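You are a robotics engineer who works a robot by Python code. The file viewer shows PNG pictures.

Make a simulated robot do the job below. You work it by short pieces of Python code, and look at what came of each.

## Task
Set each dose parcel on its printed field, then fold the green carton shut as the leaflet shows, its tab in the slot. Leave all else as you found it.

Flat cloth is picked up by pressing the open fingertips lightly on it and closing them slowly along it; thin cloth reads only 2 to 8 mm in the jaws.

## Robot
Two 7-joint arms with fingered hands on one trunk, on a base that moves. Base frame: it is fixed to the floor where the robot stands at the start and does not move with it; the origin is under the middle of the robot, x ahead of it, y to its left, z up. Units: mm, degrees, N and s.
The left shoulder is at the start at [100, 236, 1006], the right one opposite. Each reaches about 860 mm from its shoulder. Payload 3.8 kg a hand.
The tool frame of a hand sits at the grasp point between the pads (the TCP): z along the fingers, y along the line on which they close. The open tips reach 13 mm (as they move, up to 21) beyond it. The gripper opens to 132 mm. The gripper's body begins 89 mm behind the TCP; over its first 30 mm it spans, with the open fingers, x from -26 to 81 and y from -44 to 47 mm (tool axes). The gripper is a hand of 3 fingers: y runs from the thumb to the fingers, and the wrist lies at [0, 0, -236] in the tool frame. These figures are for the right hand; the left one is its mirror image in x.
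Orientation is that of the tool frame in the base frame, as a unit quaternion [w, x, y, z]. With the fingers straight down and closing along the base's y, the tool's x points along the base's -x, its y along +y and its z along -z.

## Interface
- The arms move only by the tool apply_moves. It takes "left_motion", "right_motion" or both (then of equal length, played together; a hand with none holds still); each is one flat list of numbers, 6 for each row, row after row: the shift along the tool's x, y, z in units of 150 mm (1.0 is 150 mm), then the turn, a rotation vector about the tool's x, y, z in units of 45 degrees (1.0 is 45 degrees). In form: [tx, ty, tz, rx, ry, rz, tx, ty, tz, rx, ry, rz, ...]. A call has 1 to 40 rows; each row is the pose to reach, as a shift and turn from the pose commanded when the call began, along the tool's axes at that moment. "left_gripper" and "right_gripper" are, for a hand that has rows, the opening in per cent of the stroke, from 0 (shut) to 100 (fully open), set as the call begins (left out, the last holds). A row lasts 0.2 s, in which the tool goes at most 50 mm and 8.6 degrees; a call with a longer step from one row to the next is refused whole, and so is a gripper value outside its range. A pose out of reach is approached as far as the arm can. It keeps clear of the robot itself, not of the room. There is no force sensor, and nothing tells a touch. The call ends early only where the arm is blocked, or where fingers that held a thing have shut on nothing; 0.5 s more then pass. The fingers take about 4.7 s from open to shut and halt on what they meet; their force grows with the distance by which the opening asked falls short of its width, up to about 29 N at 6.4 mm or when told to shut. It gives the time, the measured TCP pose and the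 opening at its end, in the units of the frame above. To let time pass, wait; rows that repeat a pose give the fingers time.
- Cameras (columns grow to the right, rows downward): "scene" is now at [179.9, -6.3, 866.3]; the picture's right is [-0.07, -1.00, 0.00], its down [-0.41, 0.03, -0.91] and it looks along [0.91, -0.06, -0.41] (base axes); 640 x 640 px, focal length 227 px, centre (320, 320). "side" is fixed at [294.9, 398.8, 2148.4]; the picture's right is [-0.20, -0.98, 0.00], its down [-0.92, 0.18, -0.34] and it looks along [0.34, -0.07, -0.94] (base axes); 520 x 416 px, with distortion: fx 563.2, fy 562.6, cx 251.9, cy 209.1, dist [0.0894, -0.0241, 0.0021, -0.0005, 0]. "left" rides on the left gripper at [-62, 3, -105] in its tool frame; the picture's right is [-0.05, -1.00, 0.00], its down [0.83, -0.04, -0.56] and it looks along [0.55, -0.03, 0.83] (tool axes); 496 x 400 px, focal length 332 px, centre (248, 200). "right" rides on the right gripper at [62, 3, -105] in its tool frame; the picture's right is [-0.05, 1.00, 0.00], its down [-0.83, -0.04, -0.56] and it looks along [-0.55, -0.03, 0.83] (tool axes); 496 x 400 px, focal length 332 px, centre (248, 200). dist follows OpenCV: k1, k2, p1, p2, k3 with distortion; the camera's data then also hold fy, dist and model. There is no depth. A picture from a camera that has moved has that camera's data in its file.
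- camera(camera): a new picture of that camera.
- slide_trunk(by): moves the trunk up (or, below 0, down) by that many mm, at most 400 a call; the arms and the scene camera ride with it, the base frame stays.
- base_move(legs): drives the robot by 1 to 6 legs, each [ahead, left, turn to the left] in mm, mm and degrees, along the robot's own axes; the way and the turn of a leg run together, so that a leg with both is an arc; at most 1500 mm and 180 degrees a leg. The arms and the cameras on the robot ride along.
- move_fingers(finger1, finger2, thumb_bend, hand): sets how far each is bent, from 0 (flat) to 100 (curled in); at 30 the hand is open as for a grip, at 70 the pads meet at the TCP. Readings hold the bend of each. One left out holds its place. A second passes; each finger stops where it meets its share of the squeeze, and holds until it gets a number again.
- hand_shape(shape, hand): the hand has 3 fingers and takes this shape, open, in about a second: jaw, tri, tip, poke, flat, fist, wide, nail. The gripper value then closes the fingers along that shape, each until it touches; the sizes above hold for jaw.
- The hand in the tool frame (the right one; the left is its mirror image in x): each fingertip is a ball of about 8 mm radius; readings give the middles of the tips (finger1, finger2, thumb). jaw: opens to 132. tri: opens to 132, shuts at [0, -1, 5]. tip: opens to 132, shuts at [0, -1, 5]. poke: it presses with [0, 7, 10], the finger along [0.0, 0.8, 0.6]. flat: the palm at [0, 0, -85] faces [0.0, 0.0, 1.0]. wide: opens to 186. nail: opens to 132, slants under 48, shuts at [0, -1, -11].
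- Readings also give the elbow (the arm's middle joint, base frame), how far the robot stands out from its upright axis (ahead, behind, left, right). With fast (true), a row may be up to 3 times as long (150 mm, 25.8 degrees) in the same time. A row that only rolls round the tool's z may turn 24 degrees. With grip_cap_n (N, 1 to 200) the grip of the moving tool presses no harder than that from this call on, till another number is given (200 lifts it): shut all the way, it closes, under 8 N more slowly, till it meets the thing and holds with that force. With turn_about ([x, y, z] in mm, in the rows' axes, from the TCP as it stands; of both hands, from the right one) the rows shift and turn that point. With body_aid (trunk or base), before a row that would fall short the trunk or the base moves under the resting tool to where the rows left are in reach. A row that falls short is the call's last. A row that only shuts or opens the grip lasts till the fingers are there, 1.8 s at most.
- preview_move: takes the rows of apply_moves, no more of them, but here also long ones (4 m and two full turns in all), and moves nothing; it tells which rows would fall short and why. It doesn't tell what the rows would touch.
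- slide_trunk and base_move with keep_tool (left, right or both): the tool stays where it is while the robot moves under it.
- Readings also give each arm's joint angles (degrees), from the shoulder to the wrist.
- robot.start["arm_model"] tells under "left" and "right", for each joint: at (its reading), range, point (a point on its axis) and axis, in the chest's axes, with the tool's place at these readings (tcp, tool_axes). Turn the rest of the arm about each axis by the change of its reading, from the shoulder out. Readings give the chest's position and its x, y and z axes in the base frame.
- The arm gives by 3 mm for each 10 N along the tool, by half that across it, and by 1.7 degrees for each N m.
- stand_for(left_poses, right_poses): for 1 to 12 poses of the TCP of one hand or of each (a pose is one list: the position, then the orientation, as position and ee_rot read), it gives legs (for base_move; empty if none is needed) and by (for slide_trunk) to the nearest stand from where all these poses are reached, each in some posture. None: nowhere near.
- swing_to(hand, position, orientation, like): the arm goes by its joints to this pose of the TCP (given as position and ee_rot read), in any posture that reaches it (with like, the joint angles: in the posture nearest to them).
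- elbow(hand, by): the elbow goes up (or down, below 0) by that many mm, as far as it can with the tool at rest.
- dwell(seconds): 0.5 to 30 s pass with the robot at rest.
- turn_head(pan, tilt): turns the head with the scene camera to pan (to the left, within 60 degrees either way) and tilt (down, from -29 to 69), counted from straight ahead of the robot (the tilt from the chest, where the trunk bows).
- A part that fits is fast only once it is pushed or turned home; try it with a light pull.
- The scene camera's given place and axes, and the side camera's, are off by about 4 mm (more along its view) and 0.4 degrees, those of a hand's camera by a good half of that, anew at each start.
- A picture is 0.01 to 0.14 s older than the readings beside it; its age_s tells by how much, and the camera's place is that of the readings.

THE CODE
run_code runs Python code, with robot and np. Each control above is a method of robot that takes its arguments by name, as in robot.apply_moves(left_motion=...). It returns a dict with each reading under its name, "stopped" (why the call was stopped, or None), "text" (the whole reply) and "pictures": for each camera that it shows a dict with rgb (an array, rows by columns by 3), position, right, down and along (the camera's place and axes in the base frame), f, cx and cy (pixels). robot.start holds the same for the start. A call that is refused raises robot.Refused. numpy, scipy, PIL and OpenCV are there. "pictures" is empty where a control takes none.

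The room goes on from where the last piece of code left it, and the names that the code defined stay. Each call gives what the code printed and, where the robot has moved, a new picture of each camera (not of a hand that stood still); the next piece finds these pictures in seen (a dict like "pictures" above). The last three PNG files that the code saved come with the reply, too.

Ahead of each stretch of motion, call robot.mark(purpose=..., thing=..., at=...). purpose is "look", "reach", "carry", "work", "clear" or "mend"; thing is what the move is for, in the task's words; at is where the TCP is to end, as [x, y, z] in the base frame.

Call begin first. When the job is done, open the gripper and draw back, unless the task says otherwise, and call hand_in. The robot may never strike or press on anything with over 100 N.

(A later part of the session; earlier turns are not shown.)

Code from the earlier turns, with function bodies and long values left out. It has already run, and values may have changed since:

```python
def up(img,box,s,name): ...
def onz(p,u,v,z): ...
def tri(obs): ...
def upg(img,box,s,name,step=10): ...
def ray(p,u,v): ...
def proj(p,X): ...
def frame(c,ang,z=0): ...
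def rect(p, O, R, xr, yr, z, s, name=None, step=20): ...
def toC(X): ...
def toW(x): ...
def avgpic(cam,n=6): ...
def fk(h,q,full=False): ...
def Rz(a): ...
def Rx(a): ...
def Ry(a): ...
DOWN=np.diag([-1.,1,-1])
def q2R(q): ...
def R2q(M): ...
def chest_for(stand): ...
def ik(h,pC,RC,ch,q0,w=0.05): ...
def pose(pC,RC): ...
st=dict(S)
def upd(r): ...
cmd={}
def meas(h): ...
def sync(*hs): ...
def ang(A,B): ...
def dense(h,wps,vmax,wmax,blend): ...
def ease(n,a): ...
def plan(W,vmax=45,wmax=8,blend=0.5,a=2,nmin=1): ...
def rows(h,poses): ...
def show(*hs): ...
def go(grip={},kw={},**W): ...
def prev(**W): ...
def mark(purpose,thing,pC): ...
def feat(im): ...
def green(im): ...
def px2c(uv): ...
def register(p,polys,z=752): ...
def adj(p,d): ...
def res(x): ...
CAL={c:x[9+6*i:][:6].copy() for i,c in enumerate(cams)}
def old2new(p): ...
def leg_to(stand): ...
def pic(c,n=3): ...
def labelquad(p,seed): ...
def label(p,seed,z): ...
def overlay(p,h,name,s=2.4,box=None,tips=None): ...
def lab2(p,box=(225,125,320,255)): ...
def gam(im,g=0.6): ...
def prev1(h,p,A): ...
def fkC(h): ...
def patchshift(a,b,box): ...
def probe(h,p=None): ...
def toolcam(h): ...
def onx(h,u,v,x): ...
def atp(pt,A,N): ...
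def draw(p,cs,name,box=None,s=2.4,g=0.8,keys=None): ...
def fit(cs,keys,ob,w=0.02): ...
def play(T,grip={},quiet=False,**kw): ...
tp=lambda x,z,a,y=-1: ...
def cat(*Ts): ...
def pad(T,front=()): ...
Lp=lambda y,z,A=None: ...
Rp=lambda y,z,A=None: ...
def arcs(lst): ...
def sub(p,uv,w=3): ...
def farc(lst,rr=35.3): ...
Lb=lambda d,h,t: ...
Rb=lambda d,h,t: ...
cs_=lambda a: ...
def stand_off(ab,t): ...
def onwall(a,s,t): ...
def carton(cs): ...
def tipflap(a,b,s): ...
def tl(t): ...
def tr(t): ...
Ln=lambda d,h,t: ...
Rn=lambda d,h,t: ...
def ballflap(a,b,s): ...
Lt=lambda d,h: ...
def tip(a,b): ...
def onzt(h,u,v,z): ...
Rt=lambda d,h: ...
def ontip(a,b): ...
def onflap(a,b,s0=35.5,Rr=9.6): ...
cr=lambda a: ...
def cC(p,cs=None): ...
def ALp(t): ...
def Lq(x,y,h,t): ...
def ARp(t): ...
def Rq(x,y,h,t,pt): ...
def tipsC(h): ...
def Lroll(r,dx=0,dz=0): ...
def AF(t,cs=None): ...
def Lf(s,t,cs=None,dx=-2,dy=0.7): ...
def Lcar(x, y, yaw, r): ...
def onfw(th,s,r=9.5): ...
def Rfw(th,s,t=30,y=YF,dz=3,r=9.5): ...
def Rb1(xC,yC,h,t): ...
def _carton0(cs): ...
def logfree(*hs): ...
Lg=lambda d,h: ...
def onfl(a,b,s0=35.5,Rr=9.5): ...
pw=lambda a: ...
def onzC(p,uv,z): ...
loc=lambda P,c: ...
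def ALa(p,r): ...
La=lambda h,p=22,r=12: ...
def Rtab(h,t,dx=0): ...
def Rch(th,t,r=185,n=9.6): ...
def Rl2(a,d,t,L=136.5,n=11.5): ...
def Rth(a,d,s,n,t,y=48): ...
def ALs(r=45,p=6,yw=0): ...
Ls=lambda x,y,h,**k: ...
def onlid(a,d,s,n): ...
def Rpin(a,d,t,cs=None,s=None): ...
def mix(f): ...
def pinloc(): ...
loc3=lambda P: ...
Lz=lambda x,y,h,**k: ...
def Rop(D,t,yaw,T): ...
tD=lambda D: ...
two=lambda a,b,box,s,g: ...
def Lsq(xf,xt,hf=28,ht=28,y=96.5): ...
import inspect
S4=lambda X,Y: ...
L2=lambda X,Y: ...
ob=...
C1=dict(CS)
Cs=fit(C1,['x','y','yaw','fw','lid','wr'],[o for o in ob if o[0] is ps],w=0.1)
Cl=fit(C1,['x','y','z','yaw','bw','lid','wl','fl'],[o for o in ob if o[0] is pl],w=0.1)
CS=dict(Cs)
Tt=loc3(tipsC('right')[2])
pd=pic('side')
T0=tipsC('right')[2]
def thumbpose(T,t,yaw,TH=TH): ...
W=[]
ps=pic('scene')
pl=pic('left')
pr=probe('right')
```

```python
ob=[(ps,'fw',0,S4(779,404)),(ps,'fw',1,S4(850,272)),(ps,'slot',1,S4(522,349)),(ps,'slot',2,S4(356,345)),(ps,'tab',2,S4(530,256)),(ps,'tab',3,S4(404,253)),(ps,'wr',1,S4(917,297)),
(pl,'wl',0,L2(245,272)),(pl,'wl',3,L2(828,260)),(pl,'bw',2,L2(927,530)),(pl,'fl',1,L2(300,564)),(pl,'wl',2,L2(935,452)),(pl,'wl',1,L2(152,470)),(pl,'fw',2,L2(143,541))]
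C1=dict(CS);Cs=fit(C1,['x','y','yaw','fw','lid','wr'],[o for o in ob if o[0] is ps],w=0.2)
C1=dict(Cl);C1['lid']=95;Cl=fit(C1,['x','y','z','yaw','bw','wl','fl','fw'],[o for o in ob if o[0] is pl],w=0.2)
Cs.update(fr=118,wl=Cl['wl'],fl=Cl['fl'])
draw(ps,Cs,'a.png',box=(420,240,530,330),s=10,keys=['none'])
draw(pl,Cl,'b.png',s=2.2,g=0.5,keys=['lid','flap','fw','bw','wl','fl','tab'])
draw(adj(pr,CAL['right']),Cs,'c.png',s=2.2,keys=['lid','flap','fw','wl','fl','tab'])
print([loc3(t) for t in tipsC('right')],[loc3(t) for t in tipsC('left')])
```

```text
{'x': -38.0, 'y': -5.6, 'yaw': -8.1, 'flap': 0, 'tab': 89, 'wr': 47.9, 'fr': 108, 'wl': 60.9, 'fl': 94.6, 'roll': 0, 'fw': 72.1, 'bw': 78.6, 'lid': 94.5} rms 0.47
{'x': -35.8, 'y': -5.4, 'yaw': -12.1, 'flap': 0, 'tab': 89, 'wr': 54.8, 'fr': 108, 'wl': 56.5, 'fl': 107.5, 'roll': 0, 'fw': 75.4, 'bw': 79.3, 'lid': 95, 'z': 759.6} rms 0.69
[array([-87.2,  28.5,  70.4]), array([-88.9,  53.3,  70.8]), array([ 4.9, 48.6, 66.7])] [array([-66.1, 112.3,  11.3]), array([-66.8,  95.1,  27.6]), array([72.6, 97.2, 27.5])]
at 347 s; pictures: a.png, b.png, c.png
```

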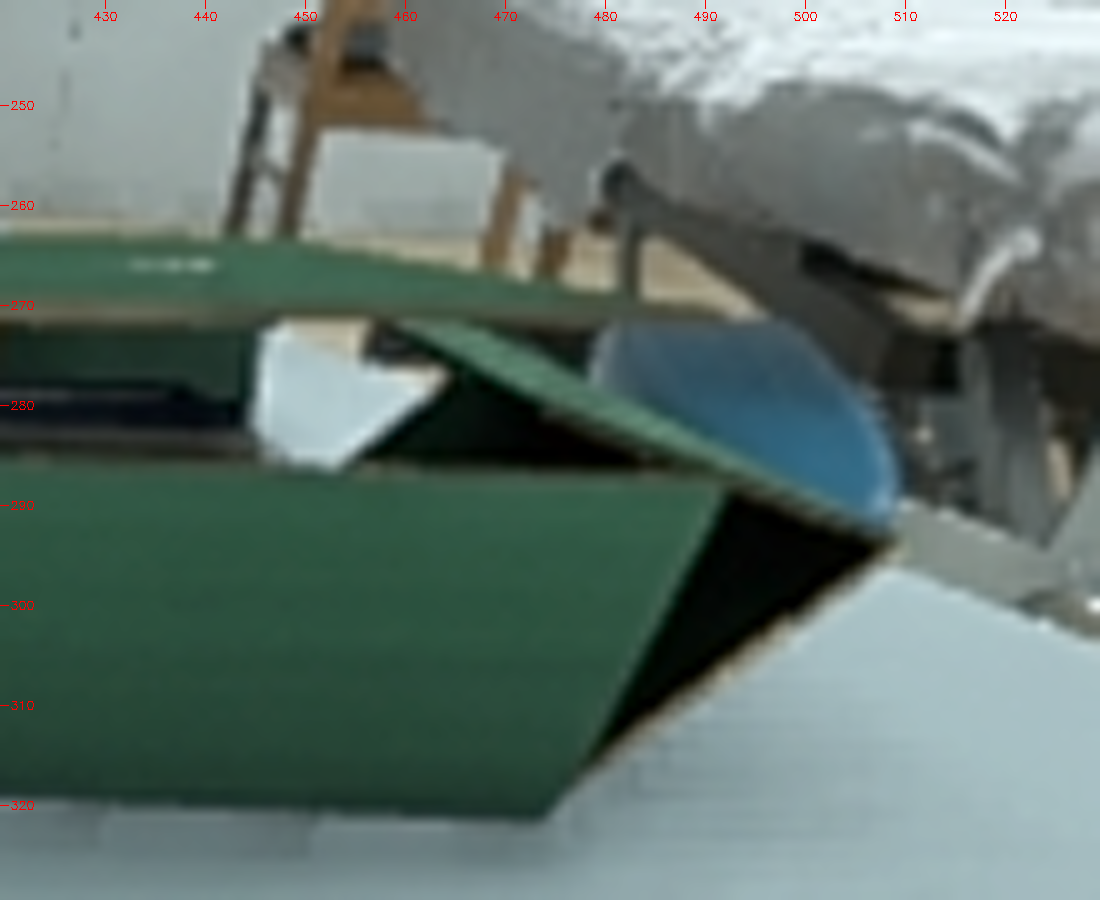

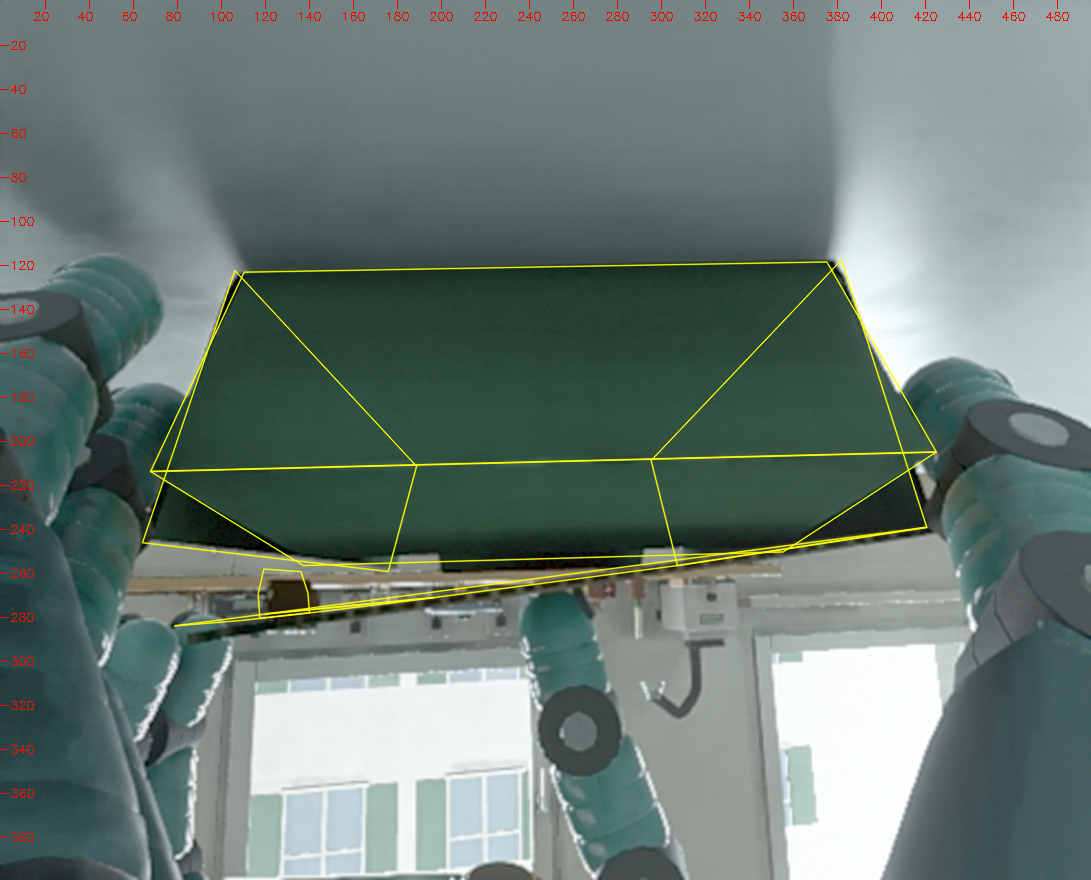

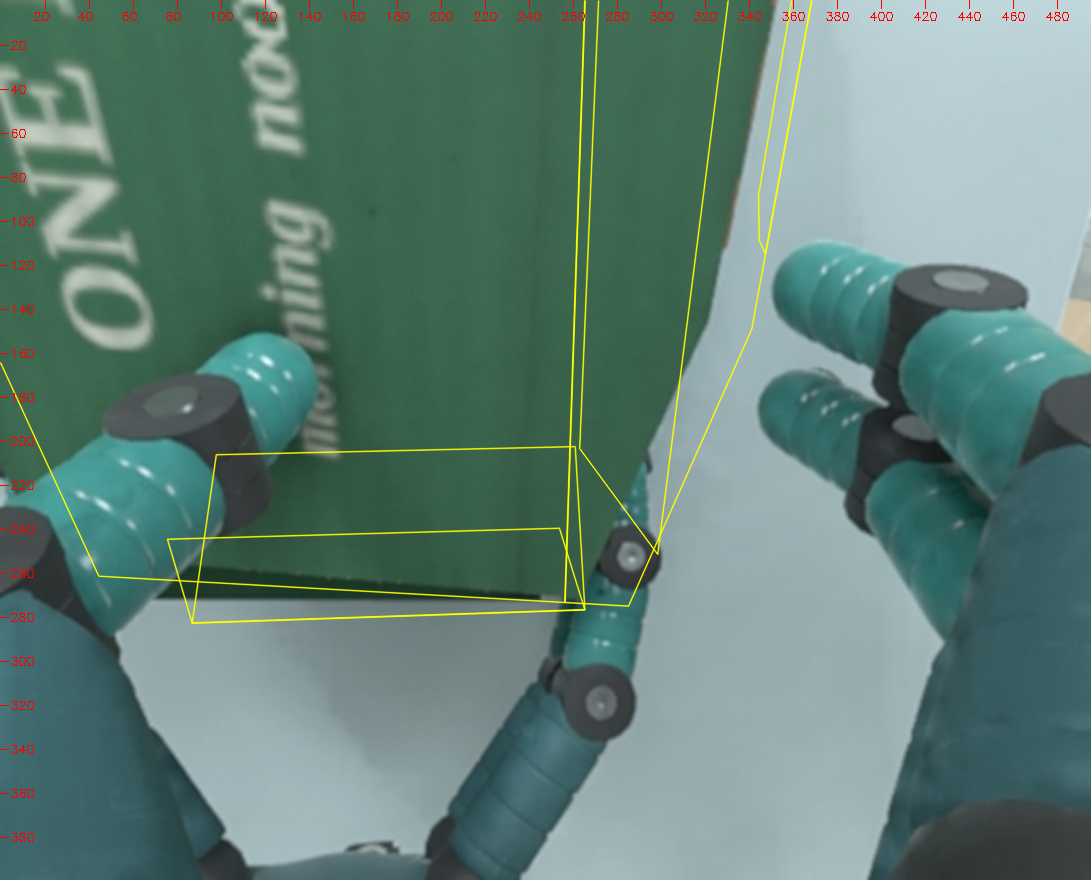

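```python
CS.update(x=-33.3,y=-9,yaw=-10.5,wr=48,fr=114,wl=56.5,fl=111,bw=79,lid=94.5,fw=73)
print([loc3(t) for t in tipsC('right')],[loc3(t) for t in tipsC('left')])
PL,g=Lsq(-61.3,60.7,28,28,y=95.0);print(g)
T0=tipsC('right')[2];TH=np.array(st['right_fingertips'][2])
dd=onlid(89.5,177,60,-8.5)-onlid(79,173.5,60,-8.5);print(dd)
PR=thumbpose(T0+Rz(CS['yaw'])@np.array([dd[0],0,dd[1]]),-3.5,-7,TH)
mark('work','green carton walls and lid',PR[0])
T=plan({'left':[PL],'right':[PR]},vmax=3.5,wmax=2.5,a=1,nmin=3);print(len(T['left']))
play(T,grip={'left':g})
ps=pic('scene');pl=adj(probe('left'),CAL['left']);pr=adj(probe('right'),CAL['right'])
CS.update(bw=89.5,lid=87.5,fw=90)
draw(ps,CS,'a.png',box=(280,220,560,440),s=4,keys=['lid','flap','fw','wr','fr','wl','fl','tab','slot'])
draw(pl,CS,'b.png',s=2.2,g=0.55,keys=['lid','flap','fw','bw','wl','fl','tab'])
```

```text
[array([-89.4,  27.2,  70.4]), array([-91.4,  52. ,  70.8]), array([ 2.4, 48.7, 66.7])] [array([-69.5, 111.4,  11.3]), array([-69.9,  94.2,  27.6]), array([69.4, 98.2, 27.5])]
79.08217221743001
[-9.6 -2.7]
4
left pos [-15.   93.8 783.1] err [-1.7  1.6 -0.4] ang 0.3 gap 112.2 q [113.4, 60.3, -85.8, 99.3, -52.2, 44.4, 28.3]
right pos [-77.9  46.7 827.2] err [-0.6  0.4 -0.2] ang 0.1 gap 75.6 q [114.0, 53.1, -64.2, 112.8, 98.0, -97.3, -86.6]
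  cmd [-13.3  92.1 783.5] read [-1.7  1.6 -0.4] fk [ 1.   0.9 -0.4] cam [-0.7  0.5 -0.1] tips [[-11.8, 58.6, 7.3], [11.7, 60.7, 7.2], [-0.6, -59.7, 6.2]] [39.0, 37.0, 36.0]
  cmd [-77.3  46.3 827.4] read [-0.6  0.4 -0.2] fk [-0.1  0.3 -1.2] cam [-2.  -0.4 -1.6] tips [[12.4, 47.0, 5.5], [-12.5, 46.5, 5.0], [0.3, -45.4, 3.6]] [47.0, 46.0, 47.0]
at 349 s; pictures: scene, right, left, side, a.png, b.png
```

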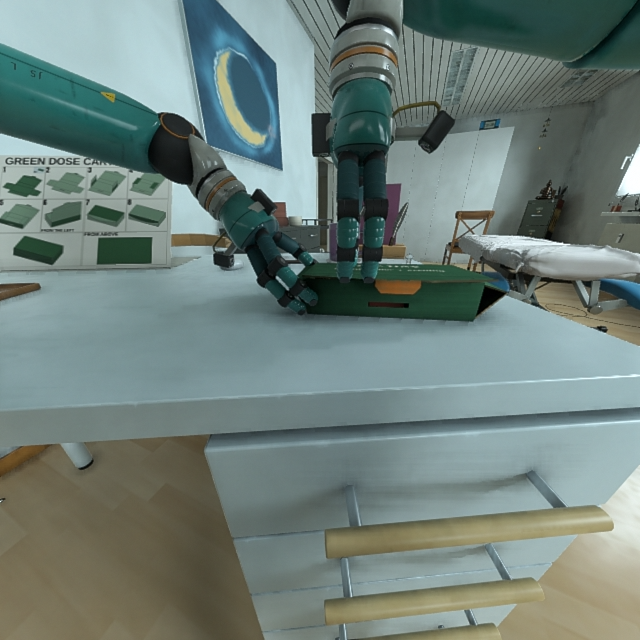

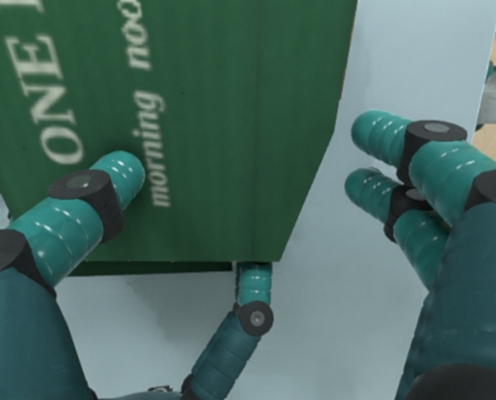

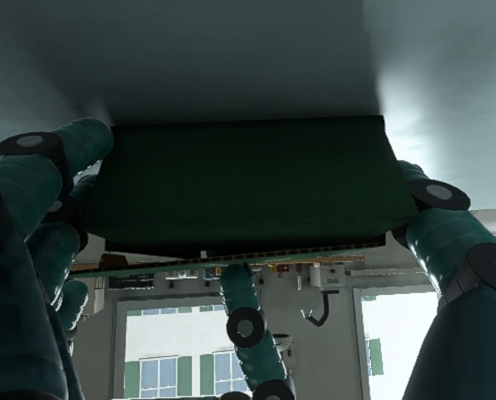

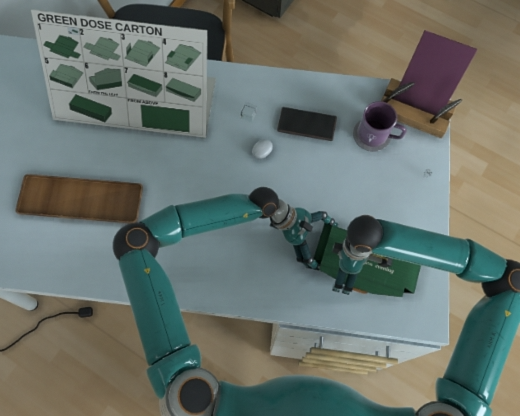

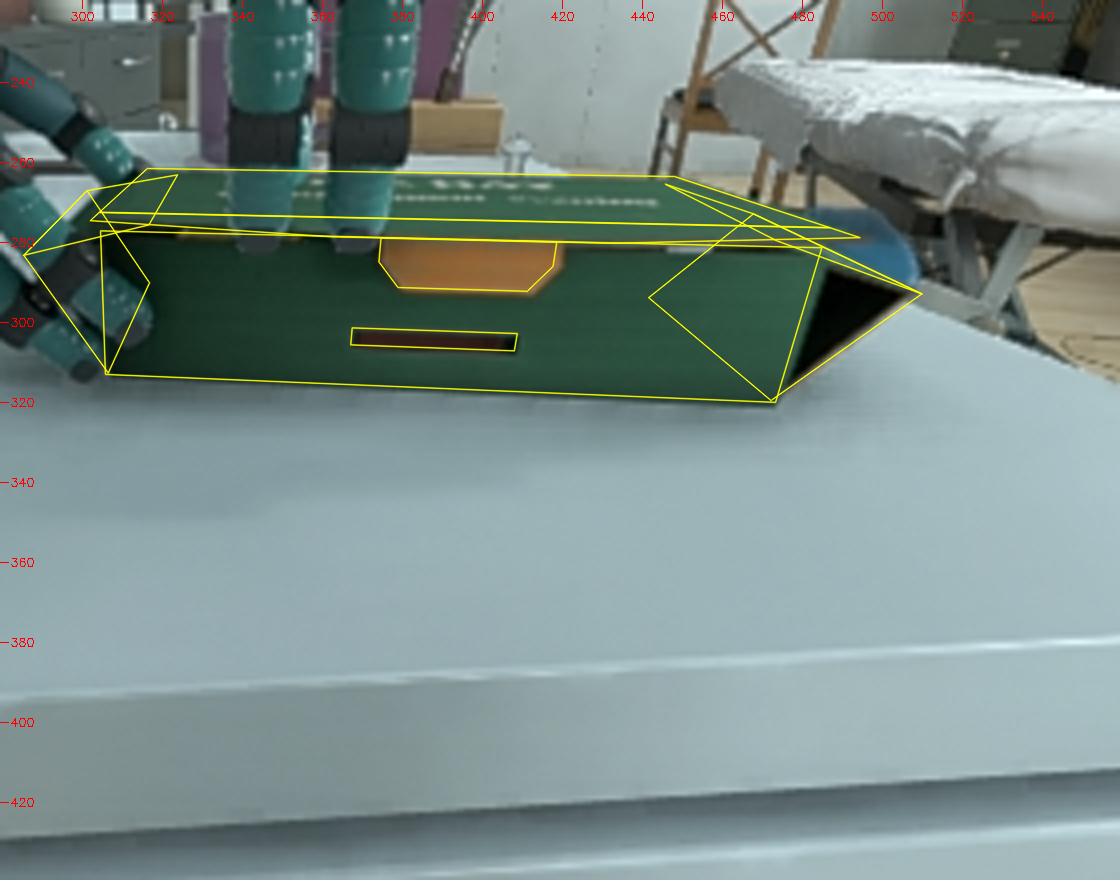

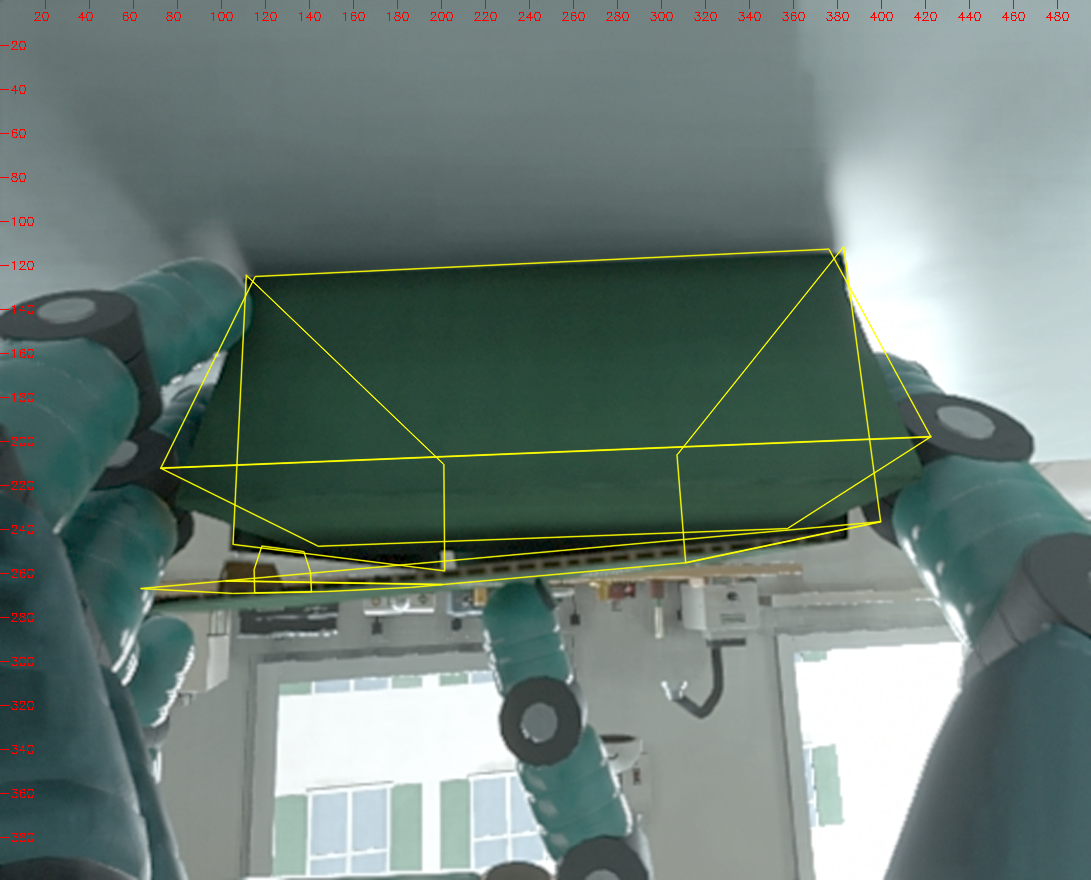

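```python
draw(pl,CS,'a.png',box=(300,100,470,290),s=5.5,g=0.45,keys=['none'])
draw(pl,CS,'b.png',box=(40,110,220,300),s=5.5,g=0.45,keys=['none'])
draw(pr,CS,'c.png',s=2.2,keys=['lid','flap','fw','wl','fl','tab'])
```

```text
at 349 s; pictures: a.png, b.png, c.png
```

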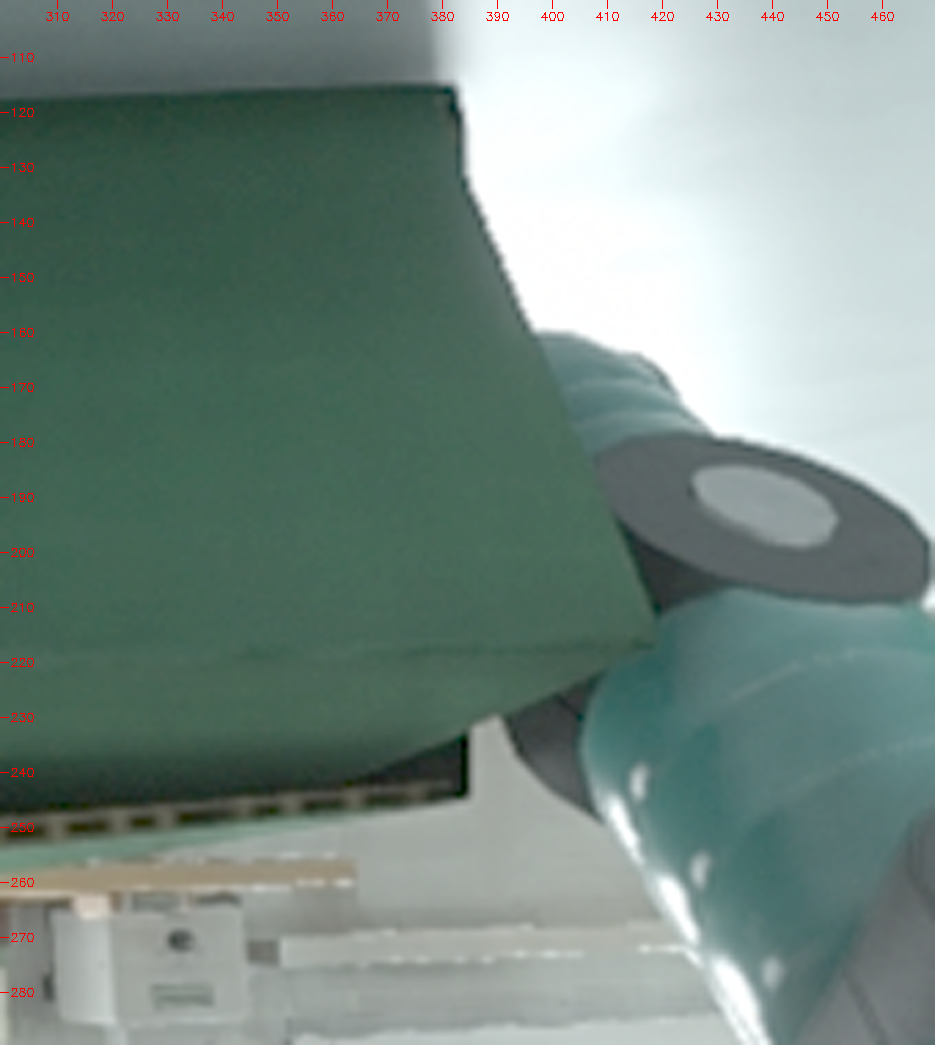

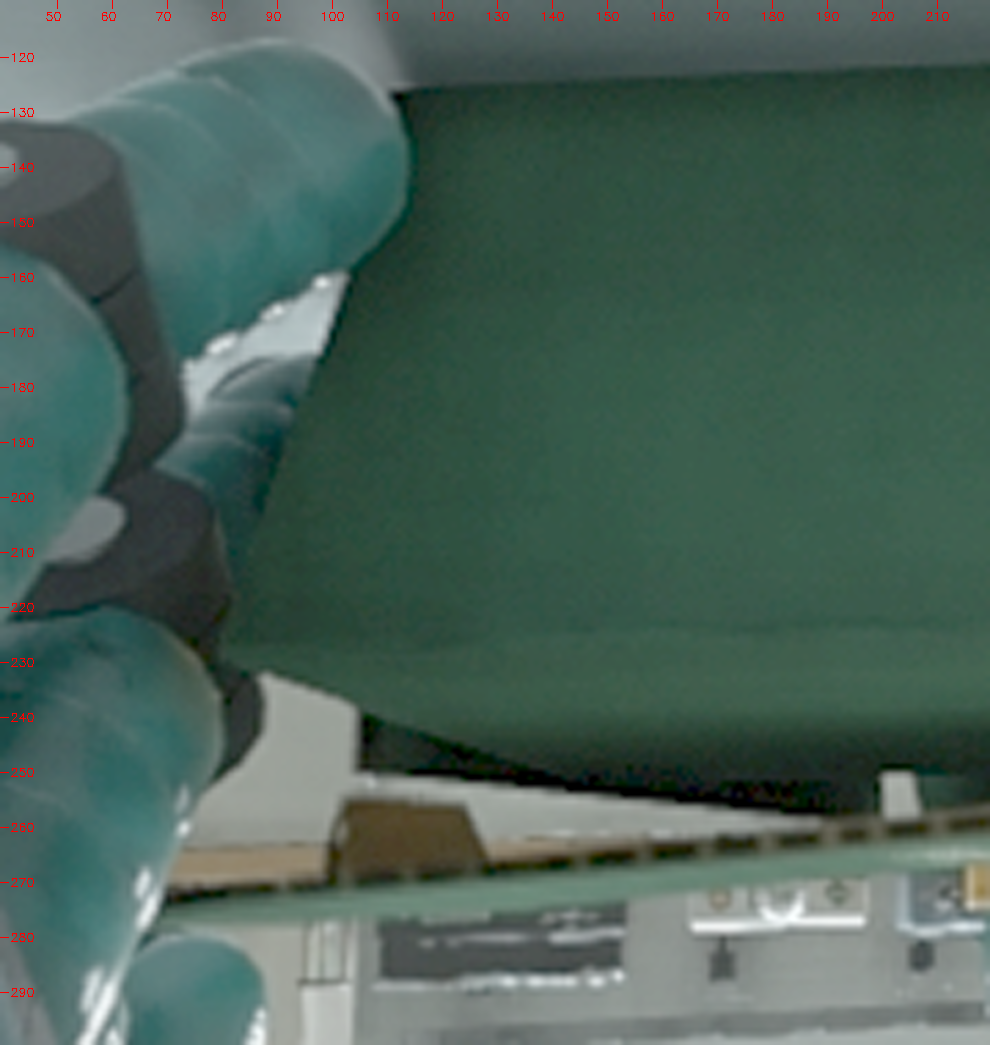

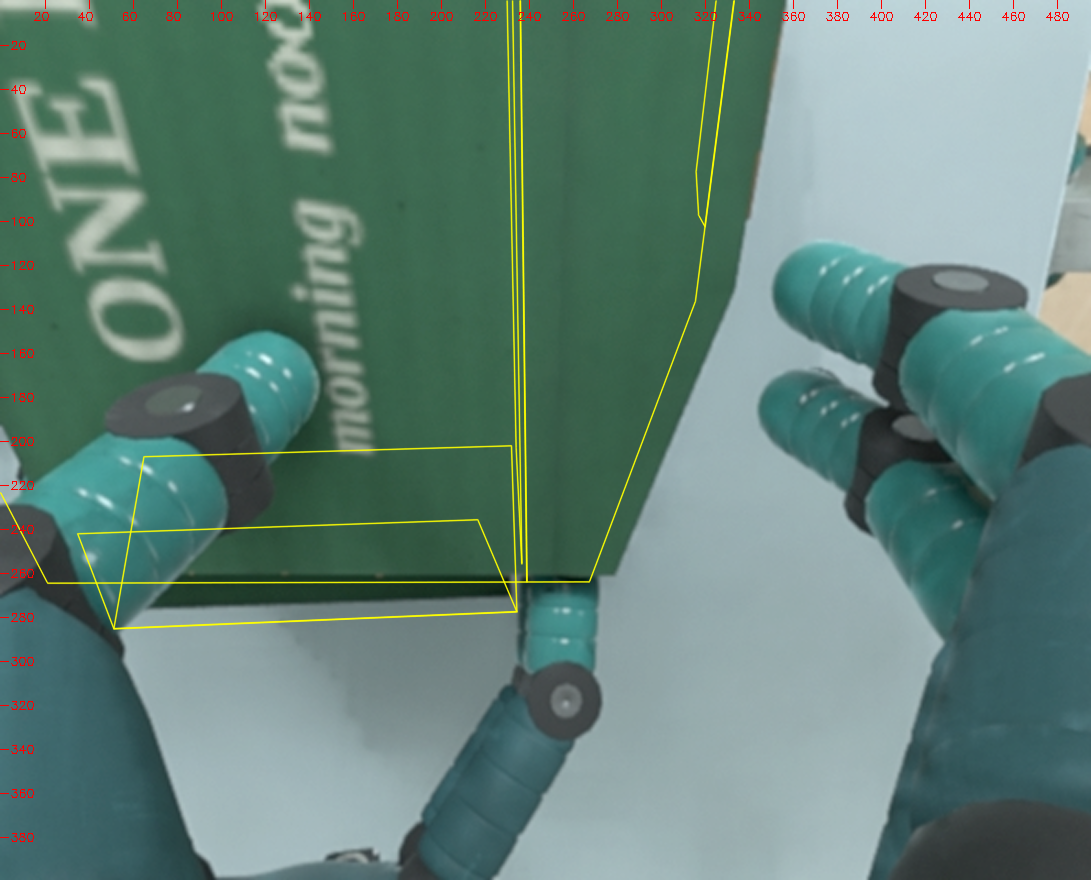

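```python
ob=[(pl,'wl',0,(113,126)),(pl,'wl',3,(377.5,115)),(pl,'wl',1,(80,229)),(pl,'wl',2,(419,216)),(pl,'bw',2,(383,242.5)),(pl,'bw',3,(382,116)),(pl,'fw',2,(106,249.5)),(pl,'fw',1,(199,258)),(pl,'tab',3,(102.5,255.5)),(pl,'tab',2,(123.5,256))]
C1=dict(Cl);C1.update(bw=95,lid=82,fw=90,wl=62);Cl=fit(C1,['x','y','z','yaw','pitch','bw','lid','wl','fw'],ob,w=0.2)
draw(pl,Cl,'b.png',s=2.2,g=0.5,keys=['lid','flap','fw','bw','wl','fl','tab'])
print([loc3(t) for t in tipsC('right')],[loc3(t) for t in tipsC('left')])
print([proj(pl,toW(t))[0] for t in tipsC('left')])
pd=pic('side');draw(pd,CS,'a.png',box=(290,200,440,310),s=7,keys=['lid','flap','fw','wr','fr','wl','fl'])
print({k:v for k,v in st.items() if k.startswith('left')})
```

```text
{'x': -34.9, 'y': -7.5, 'yaw': -11.7, 'flap': 0, 'tab': 89, 'wr': 54.8, 'fr': 108, 'wl': 64.1, 'fl': 107.5, 'roll': 0, 'fw': 91.6, 'bw': 97.0, 'lid': 78.6, 'z': 758.8, 'pitch': -0.1} rms 1.01
[array([-99.7,  31.1,  68.4]), array([-100.7,   56. ,   68.9]), array([-8.3, 48.8, 64.7])] [array([-55.9, 110.4,   9.6]), array([-60.4,  94. ,  26.1]), array([60.7, 94.9, 26.6])]
[array([ 89.5, 137.7]), array([ 96.6, 192.5]), array([403.5, 180.4])]
{'left_position': [650.1, 136.1, 783.1], 'left_ee_rot': [-0.319, -0.427, 0.82, -0.208], 'left_finger_gap': 112.2, 'left_shape': 'jaw', 'left_bend': [39.0, 37.0, 36.0], 'left_fingertips': [[-11.8, 58.6, 7.3], [11.7, 60.7, 7.2], [-0.6, -59.7, 6.2]], 'left_joint angles': [113.4, 60.3, -85.8, 99.3, -52.2, 44.4, 28.3], 'left_elbow': [666.3, 561.4, 1022.6], "left joints allow a turn about the tool's z of": [210.0, -210.0]}
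at 349 s; pictures: b.png, a.png
```

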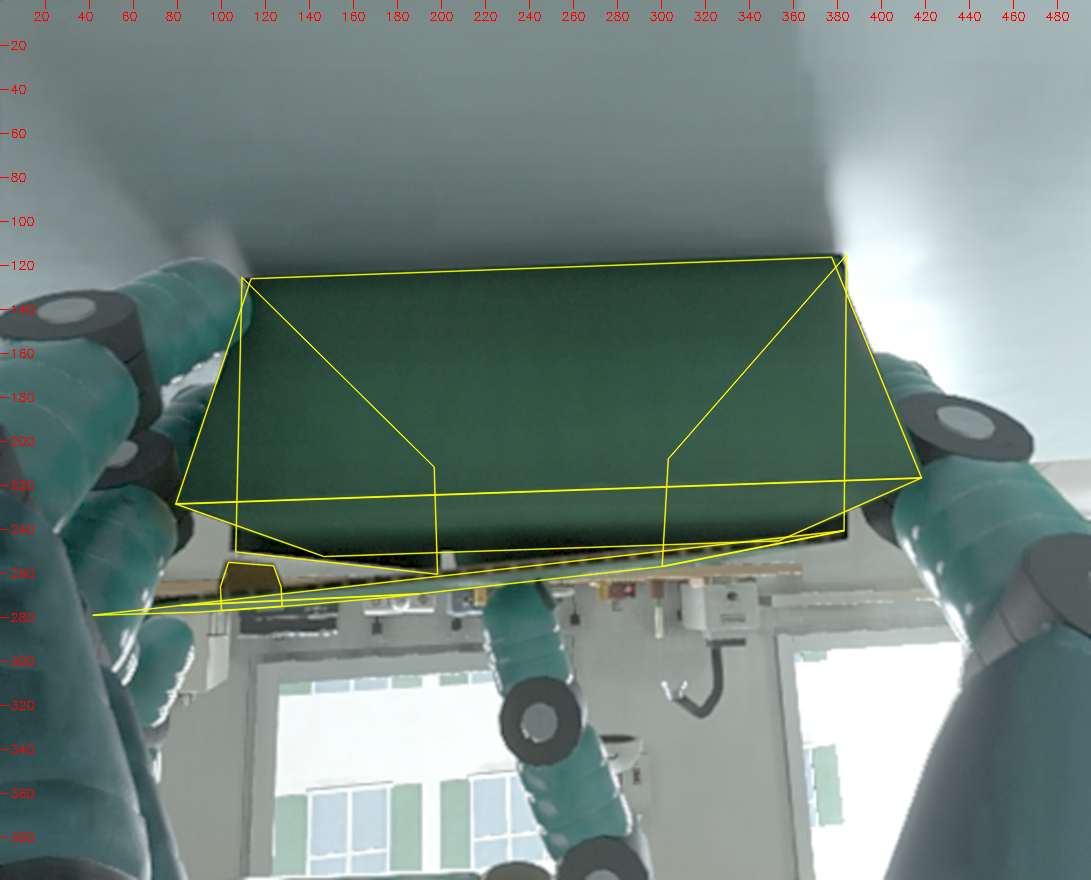

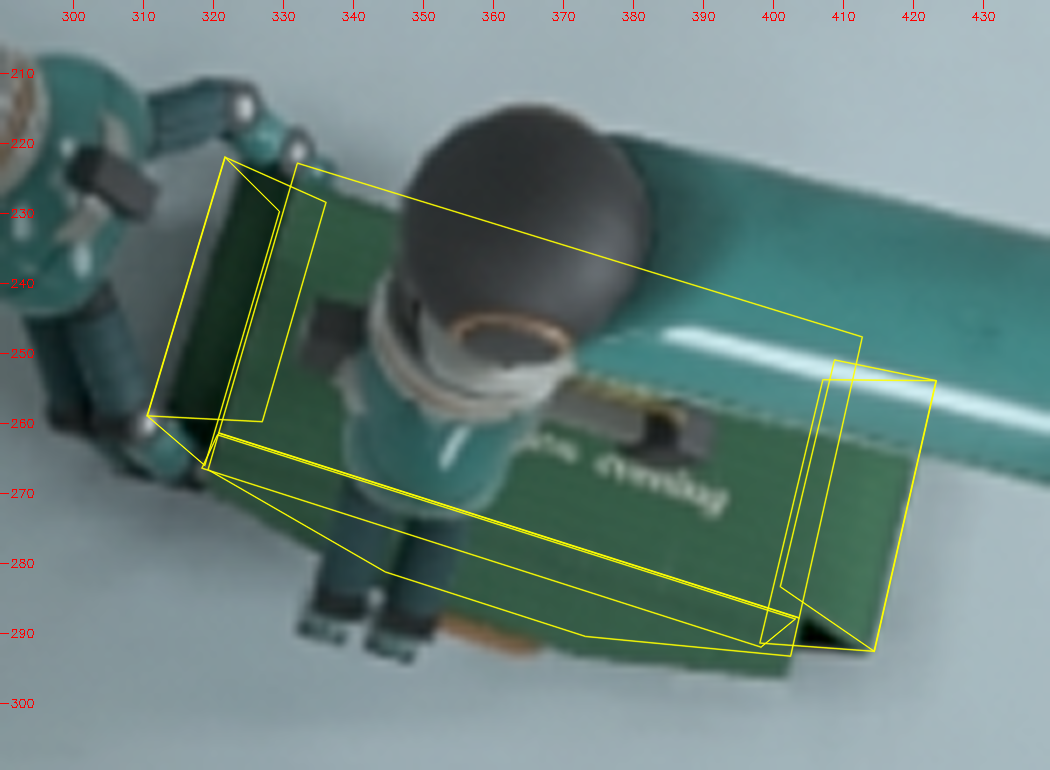

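```python
ex_=Rz(CS['yaw'])@np.array([1.,0,0]);ez_=np.array([0,0,1.])
PL=(cmd['left'][0]+1.8*ex_,cmd['left'][1])
P0,A0=cmd['right']
mark('work','green carton lid',P0+5*ex_-6*ez_)
TR=[(P0+a*ex_-b*ez_,A0) for a,b in((2.5,0.5),(5,1.5),(5,3.2),(5,4.8),(5,6))]
TL=[(cmd['left'][0]+0.9*ex_,PL[1])]+[PL]*4
play({'left':TL,'right':TR},grip={'left':82.5})
ps=pic('scene');pl=adj(probe('left'),CAL['left']);pr=adj(probe('right'),CAL['right'])
CS.update(bw=90,lid=89.6,fw=90,wl=63,fl=110)
KK=['lid','flap','fw','bw','wr','fr','wl','fl','tab','slot']
draw(ps,CS,'a.png',box=(280,220,560,440),s=4,keys=KK)
draw(pl,CS,'b.png',s=2.2,g=0.5,keys=['none'])
draw(pr,CS,'c.png',s=2.2,keys=KK)
```

```text
left pos [-11.9  91.2 783.1] err [-0.4 -0.6 -0.4] ang 0.2 gap 110.7 q [113.4, 60.1, -85.7, 98.9, -52.2, 44.5, 28.1]
right pos [-73.2  44.9 822.6] err [-0.9 -0.5  1.2] ang 0.3 gap 76.9 q [113.6, 53.0, -64.4, 112.0, 97.1, -97.0, -87.4]
  cmd [-11.6  91.8 783.5] read [-0.4 -0.6 -0.4] fk [ 1.2  0.7 -0.1] cam [-1.   0.8  0.9] tips [[-12.1, 60.9, 5.8], [12.4, 63.4, 6.6], [0.3, -62.8, 4.2]] [38.0, 36.0, 37.0]
  cmd [-72.4  45.4 821.4] read [-0.9 -0.5  1.2] fk [0.8 1.1 1.1] cam [-2.1 -0.5  0.8] tips [[12.4, 47.0, 5.5], [-12.5, 46.5, 5.0], [0.4, -46.6, 4.2]] [47.0, 46.0, 47.0]
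at 350 s; pictures: scene, right, left, side, a.png, b.png, c.png
```

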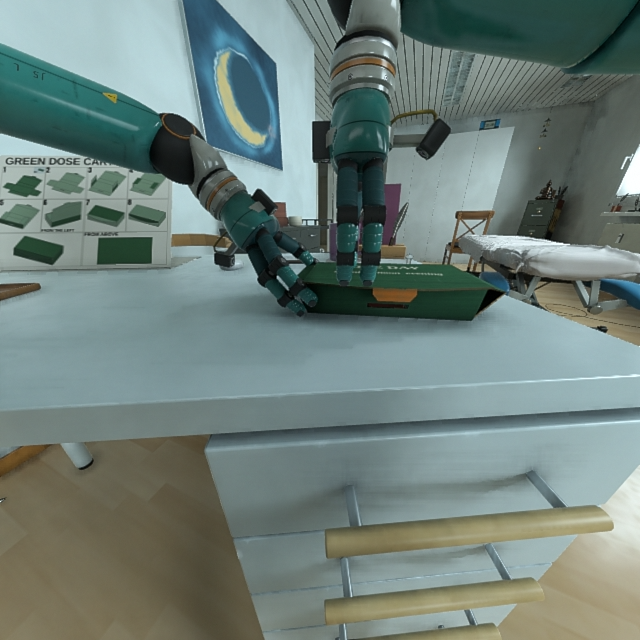

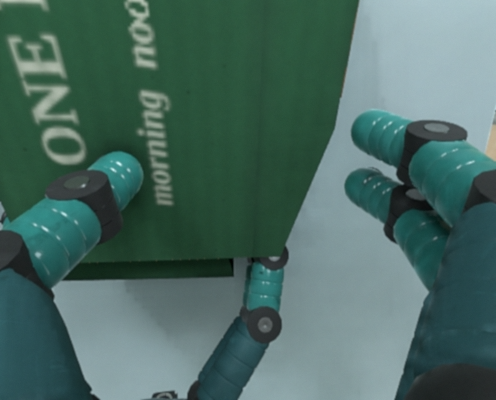

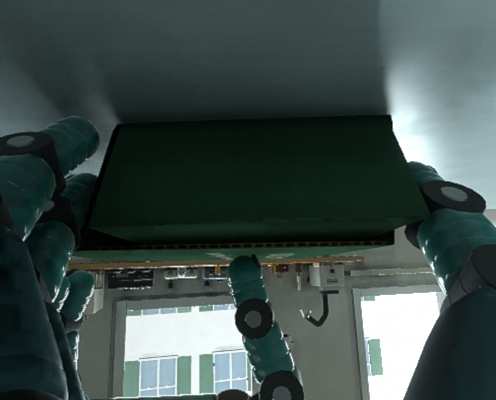

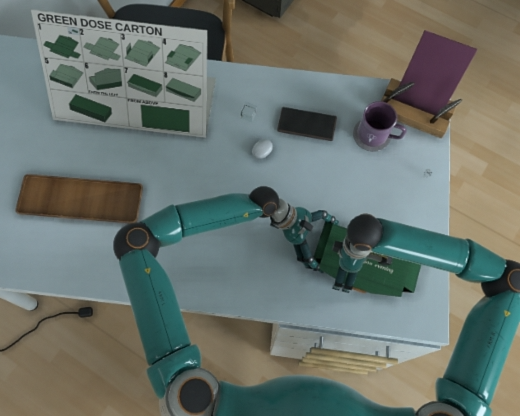

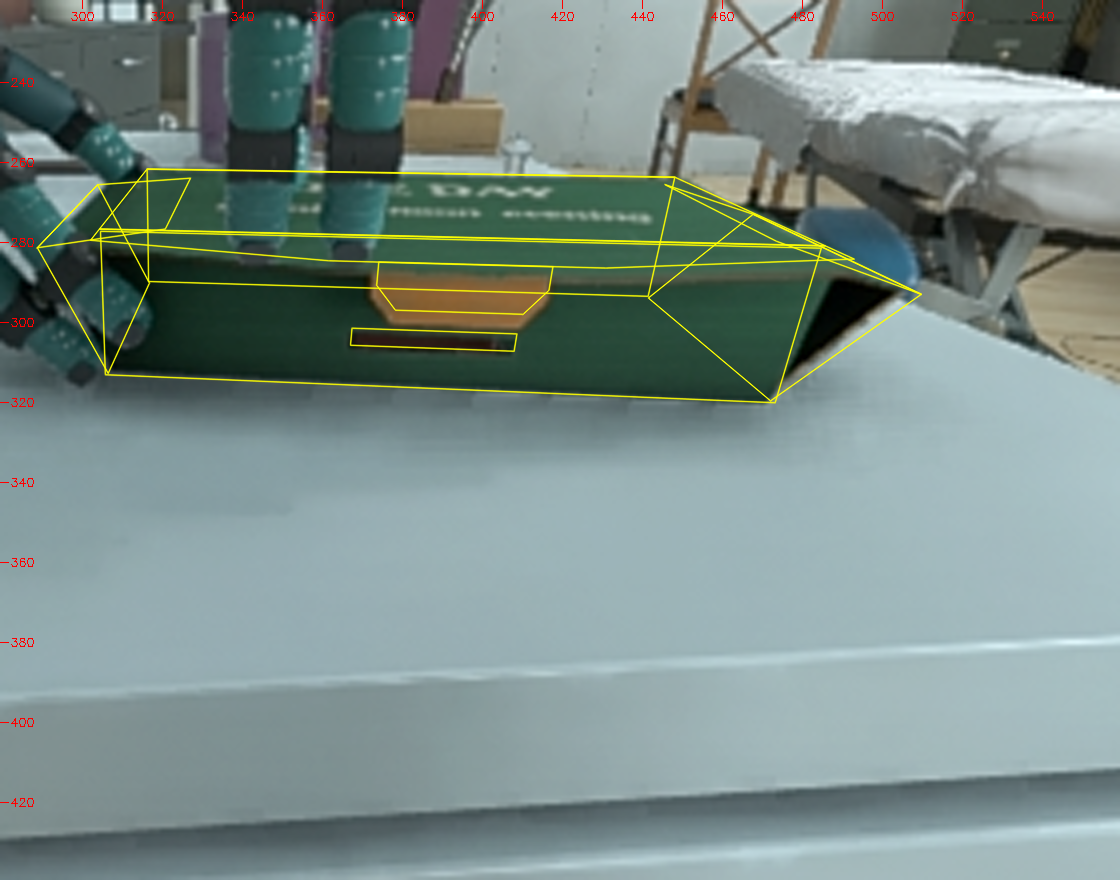

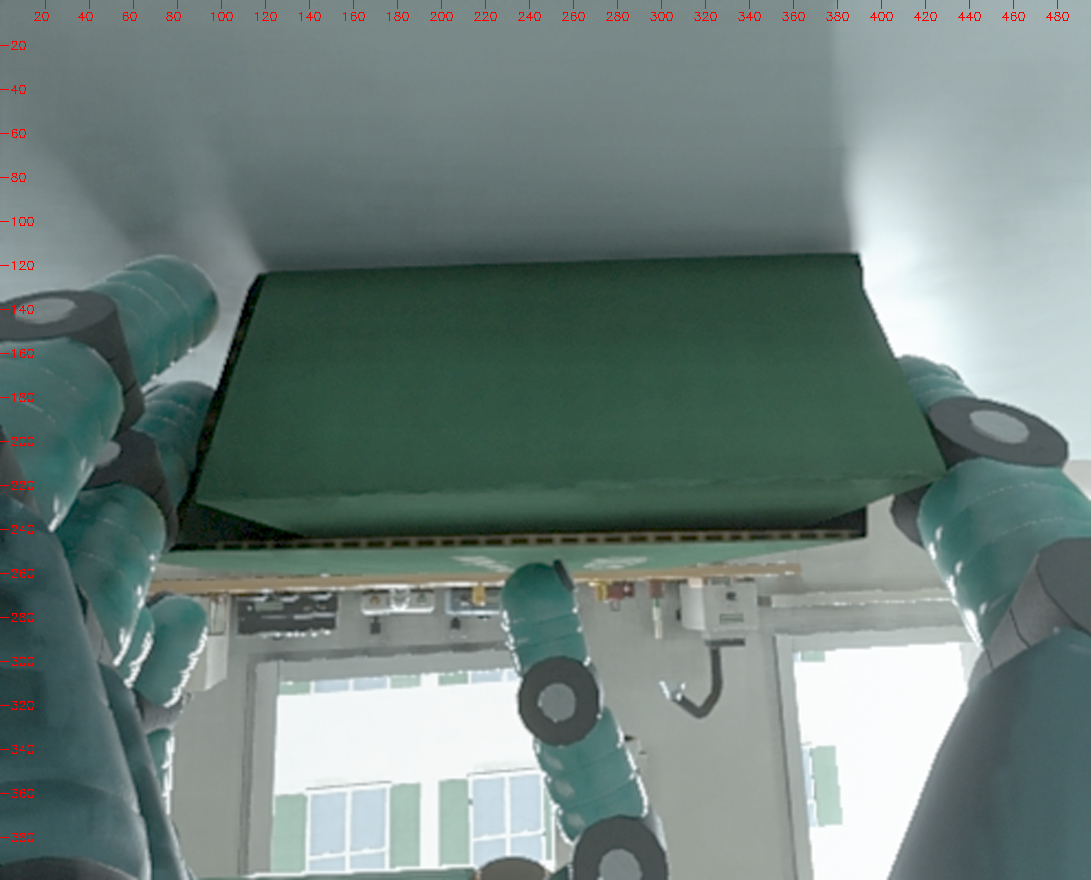

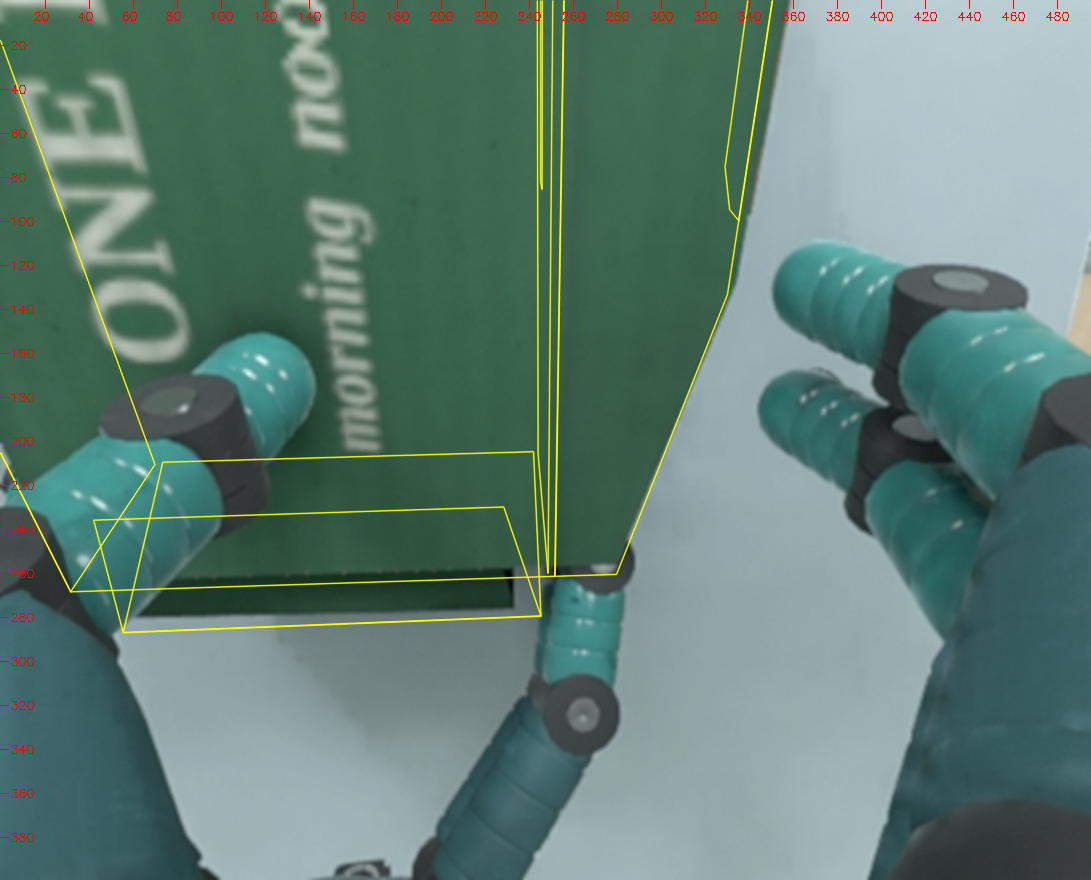

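```python
draw(pl,CS,'a.png',box=(300,100,470,290),s=5.5,g=0.45,keys=['none'])
draw(pl,CS,'b.png',box=(40,110,220,300),s=5.5,g=0.4,keys=['none'])
draw(pr,CS,'c.png',box=(200,200,320,300),s=8,g=0.7,keys=['none'])
```

```text
at 350 s; pictures: a.png, b.png, c.png
```

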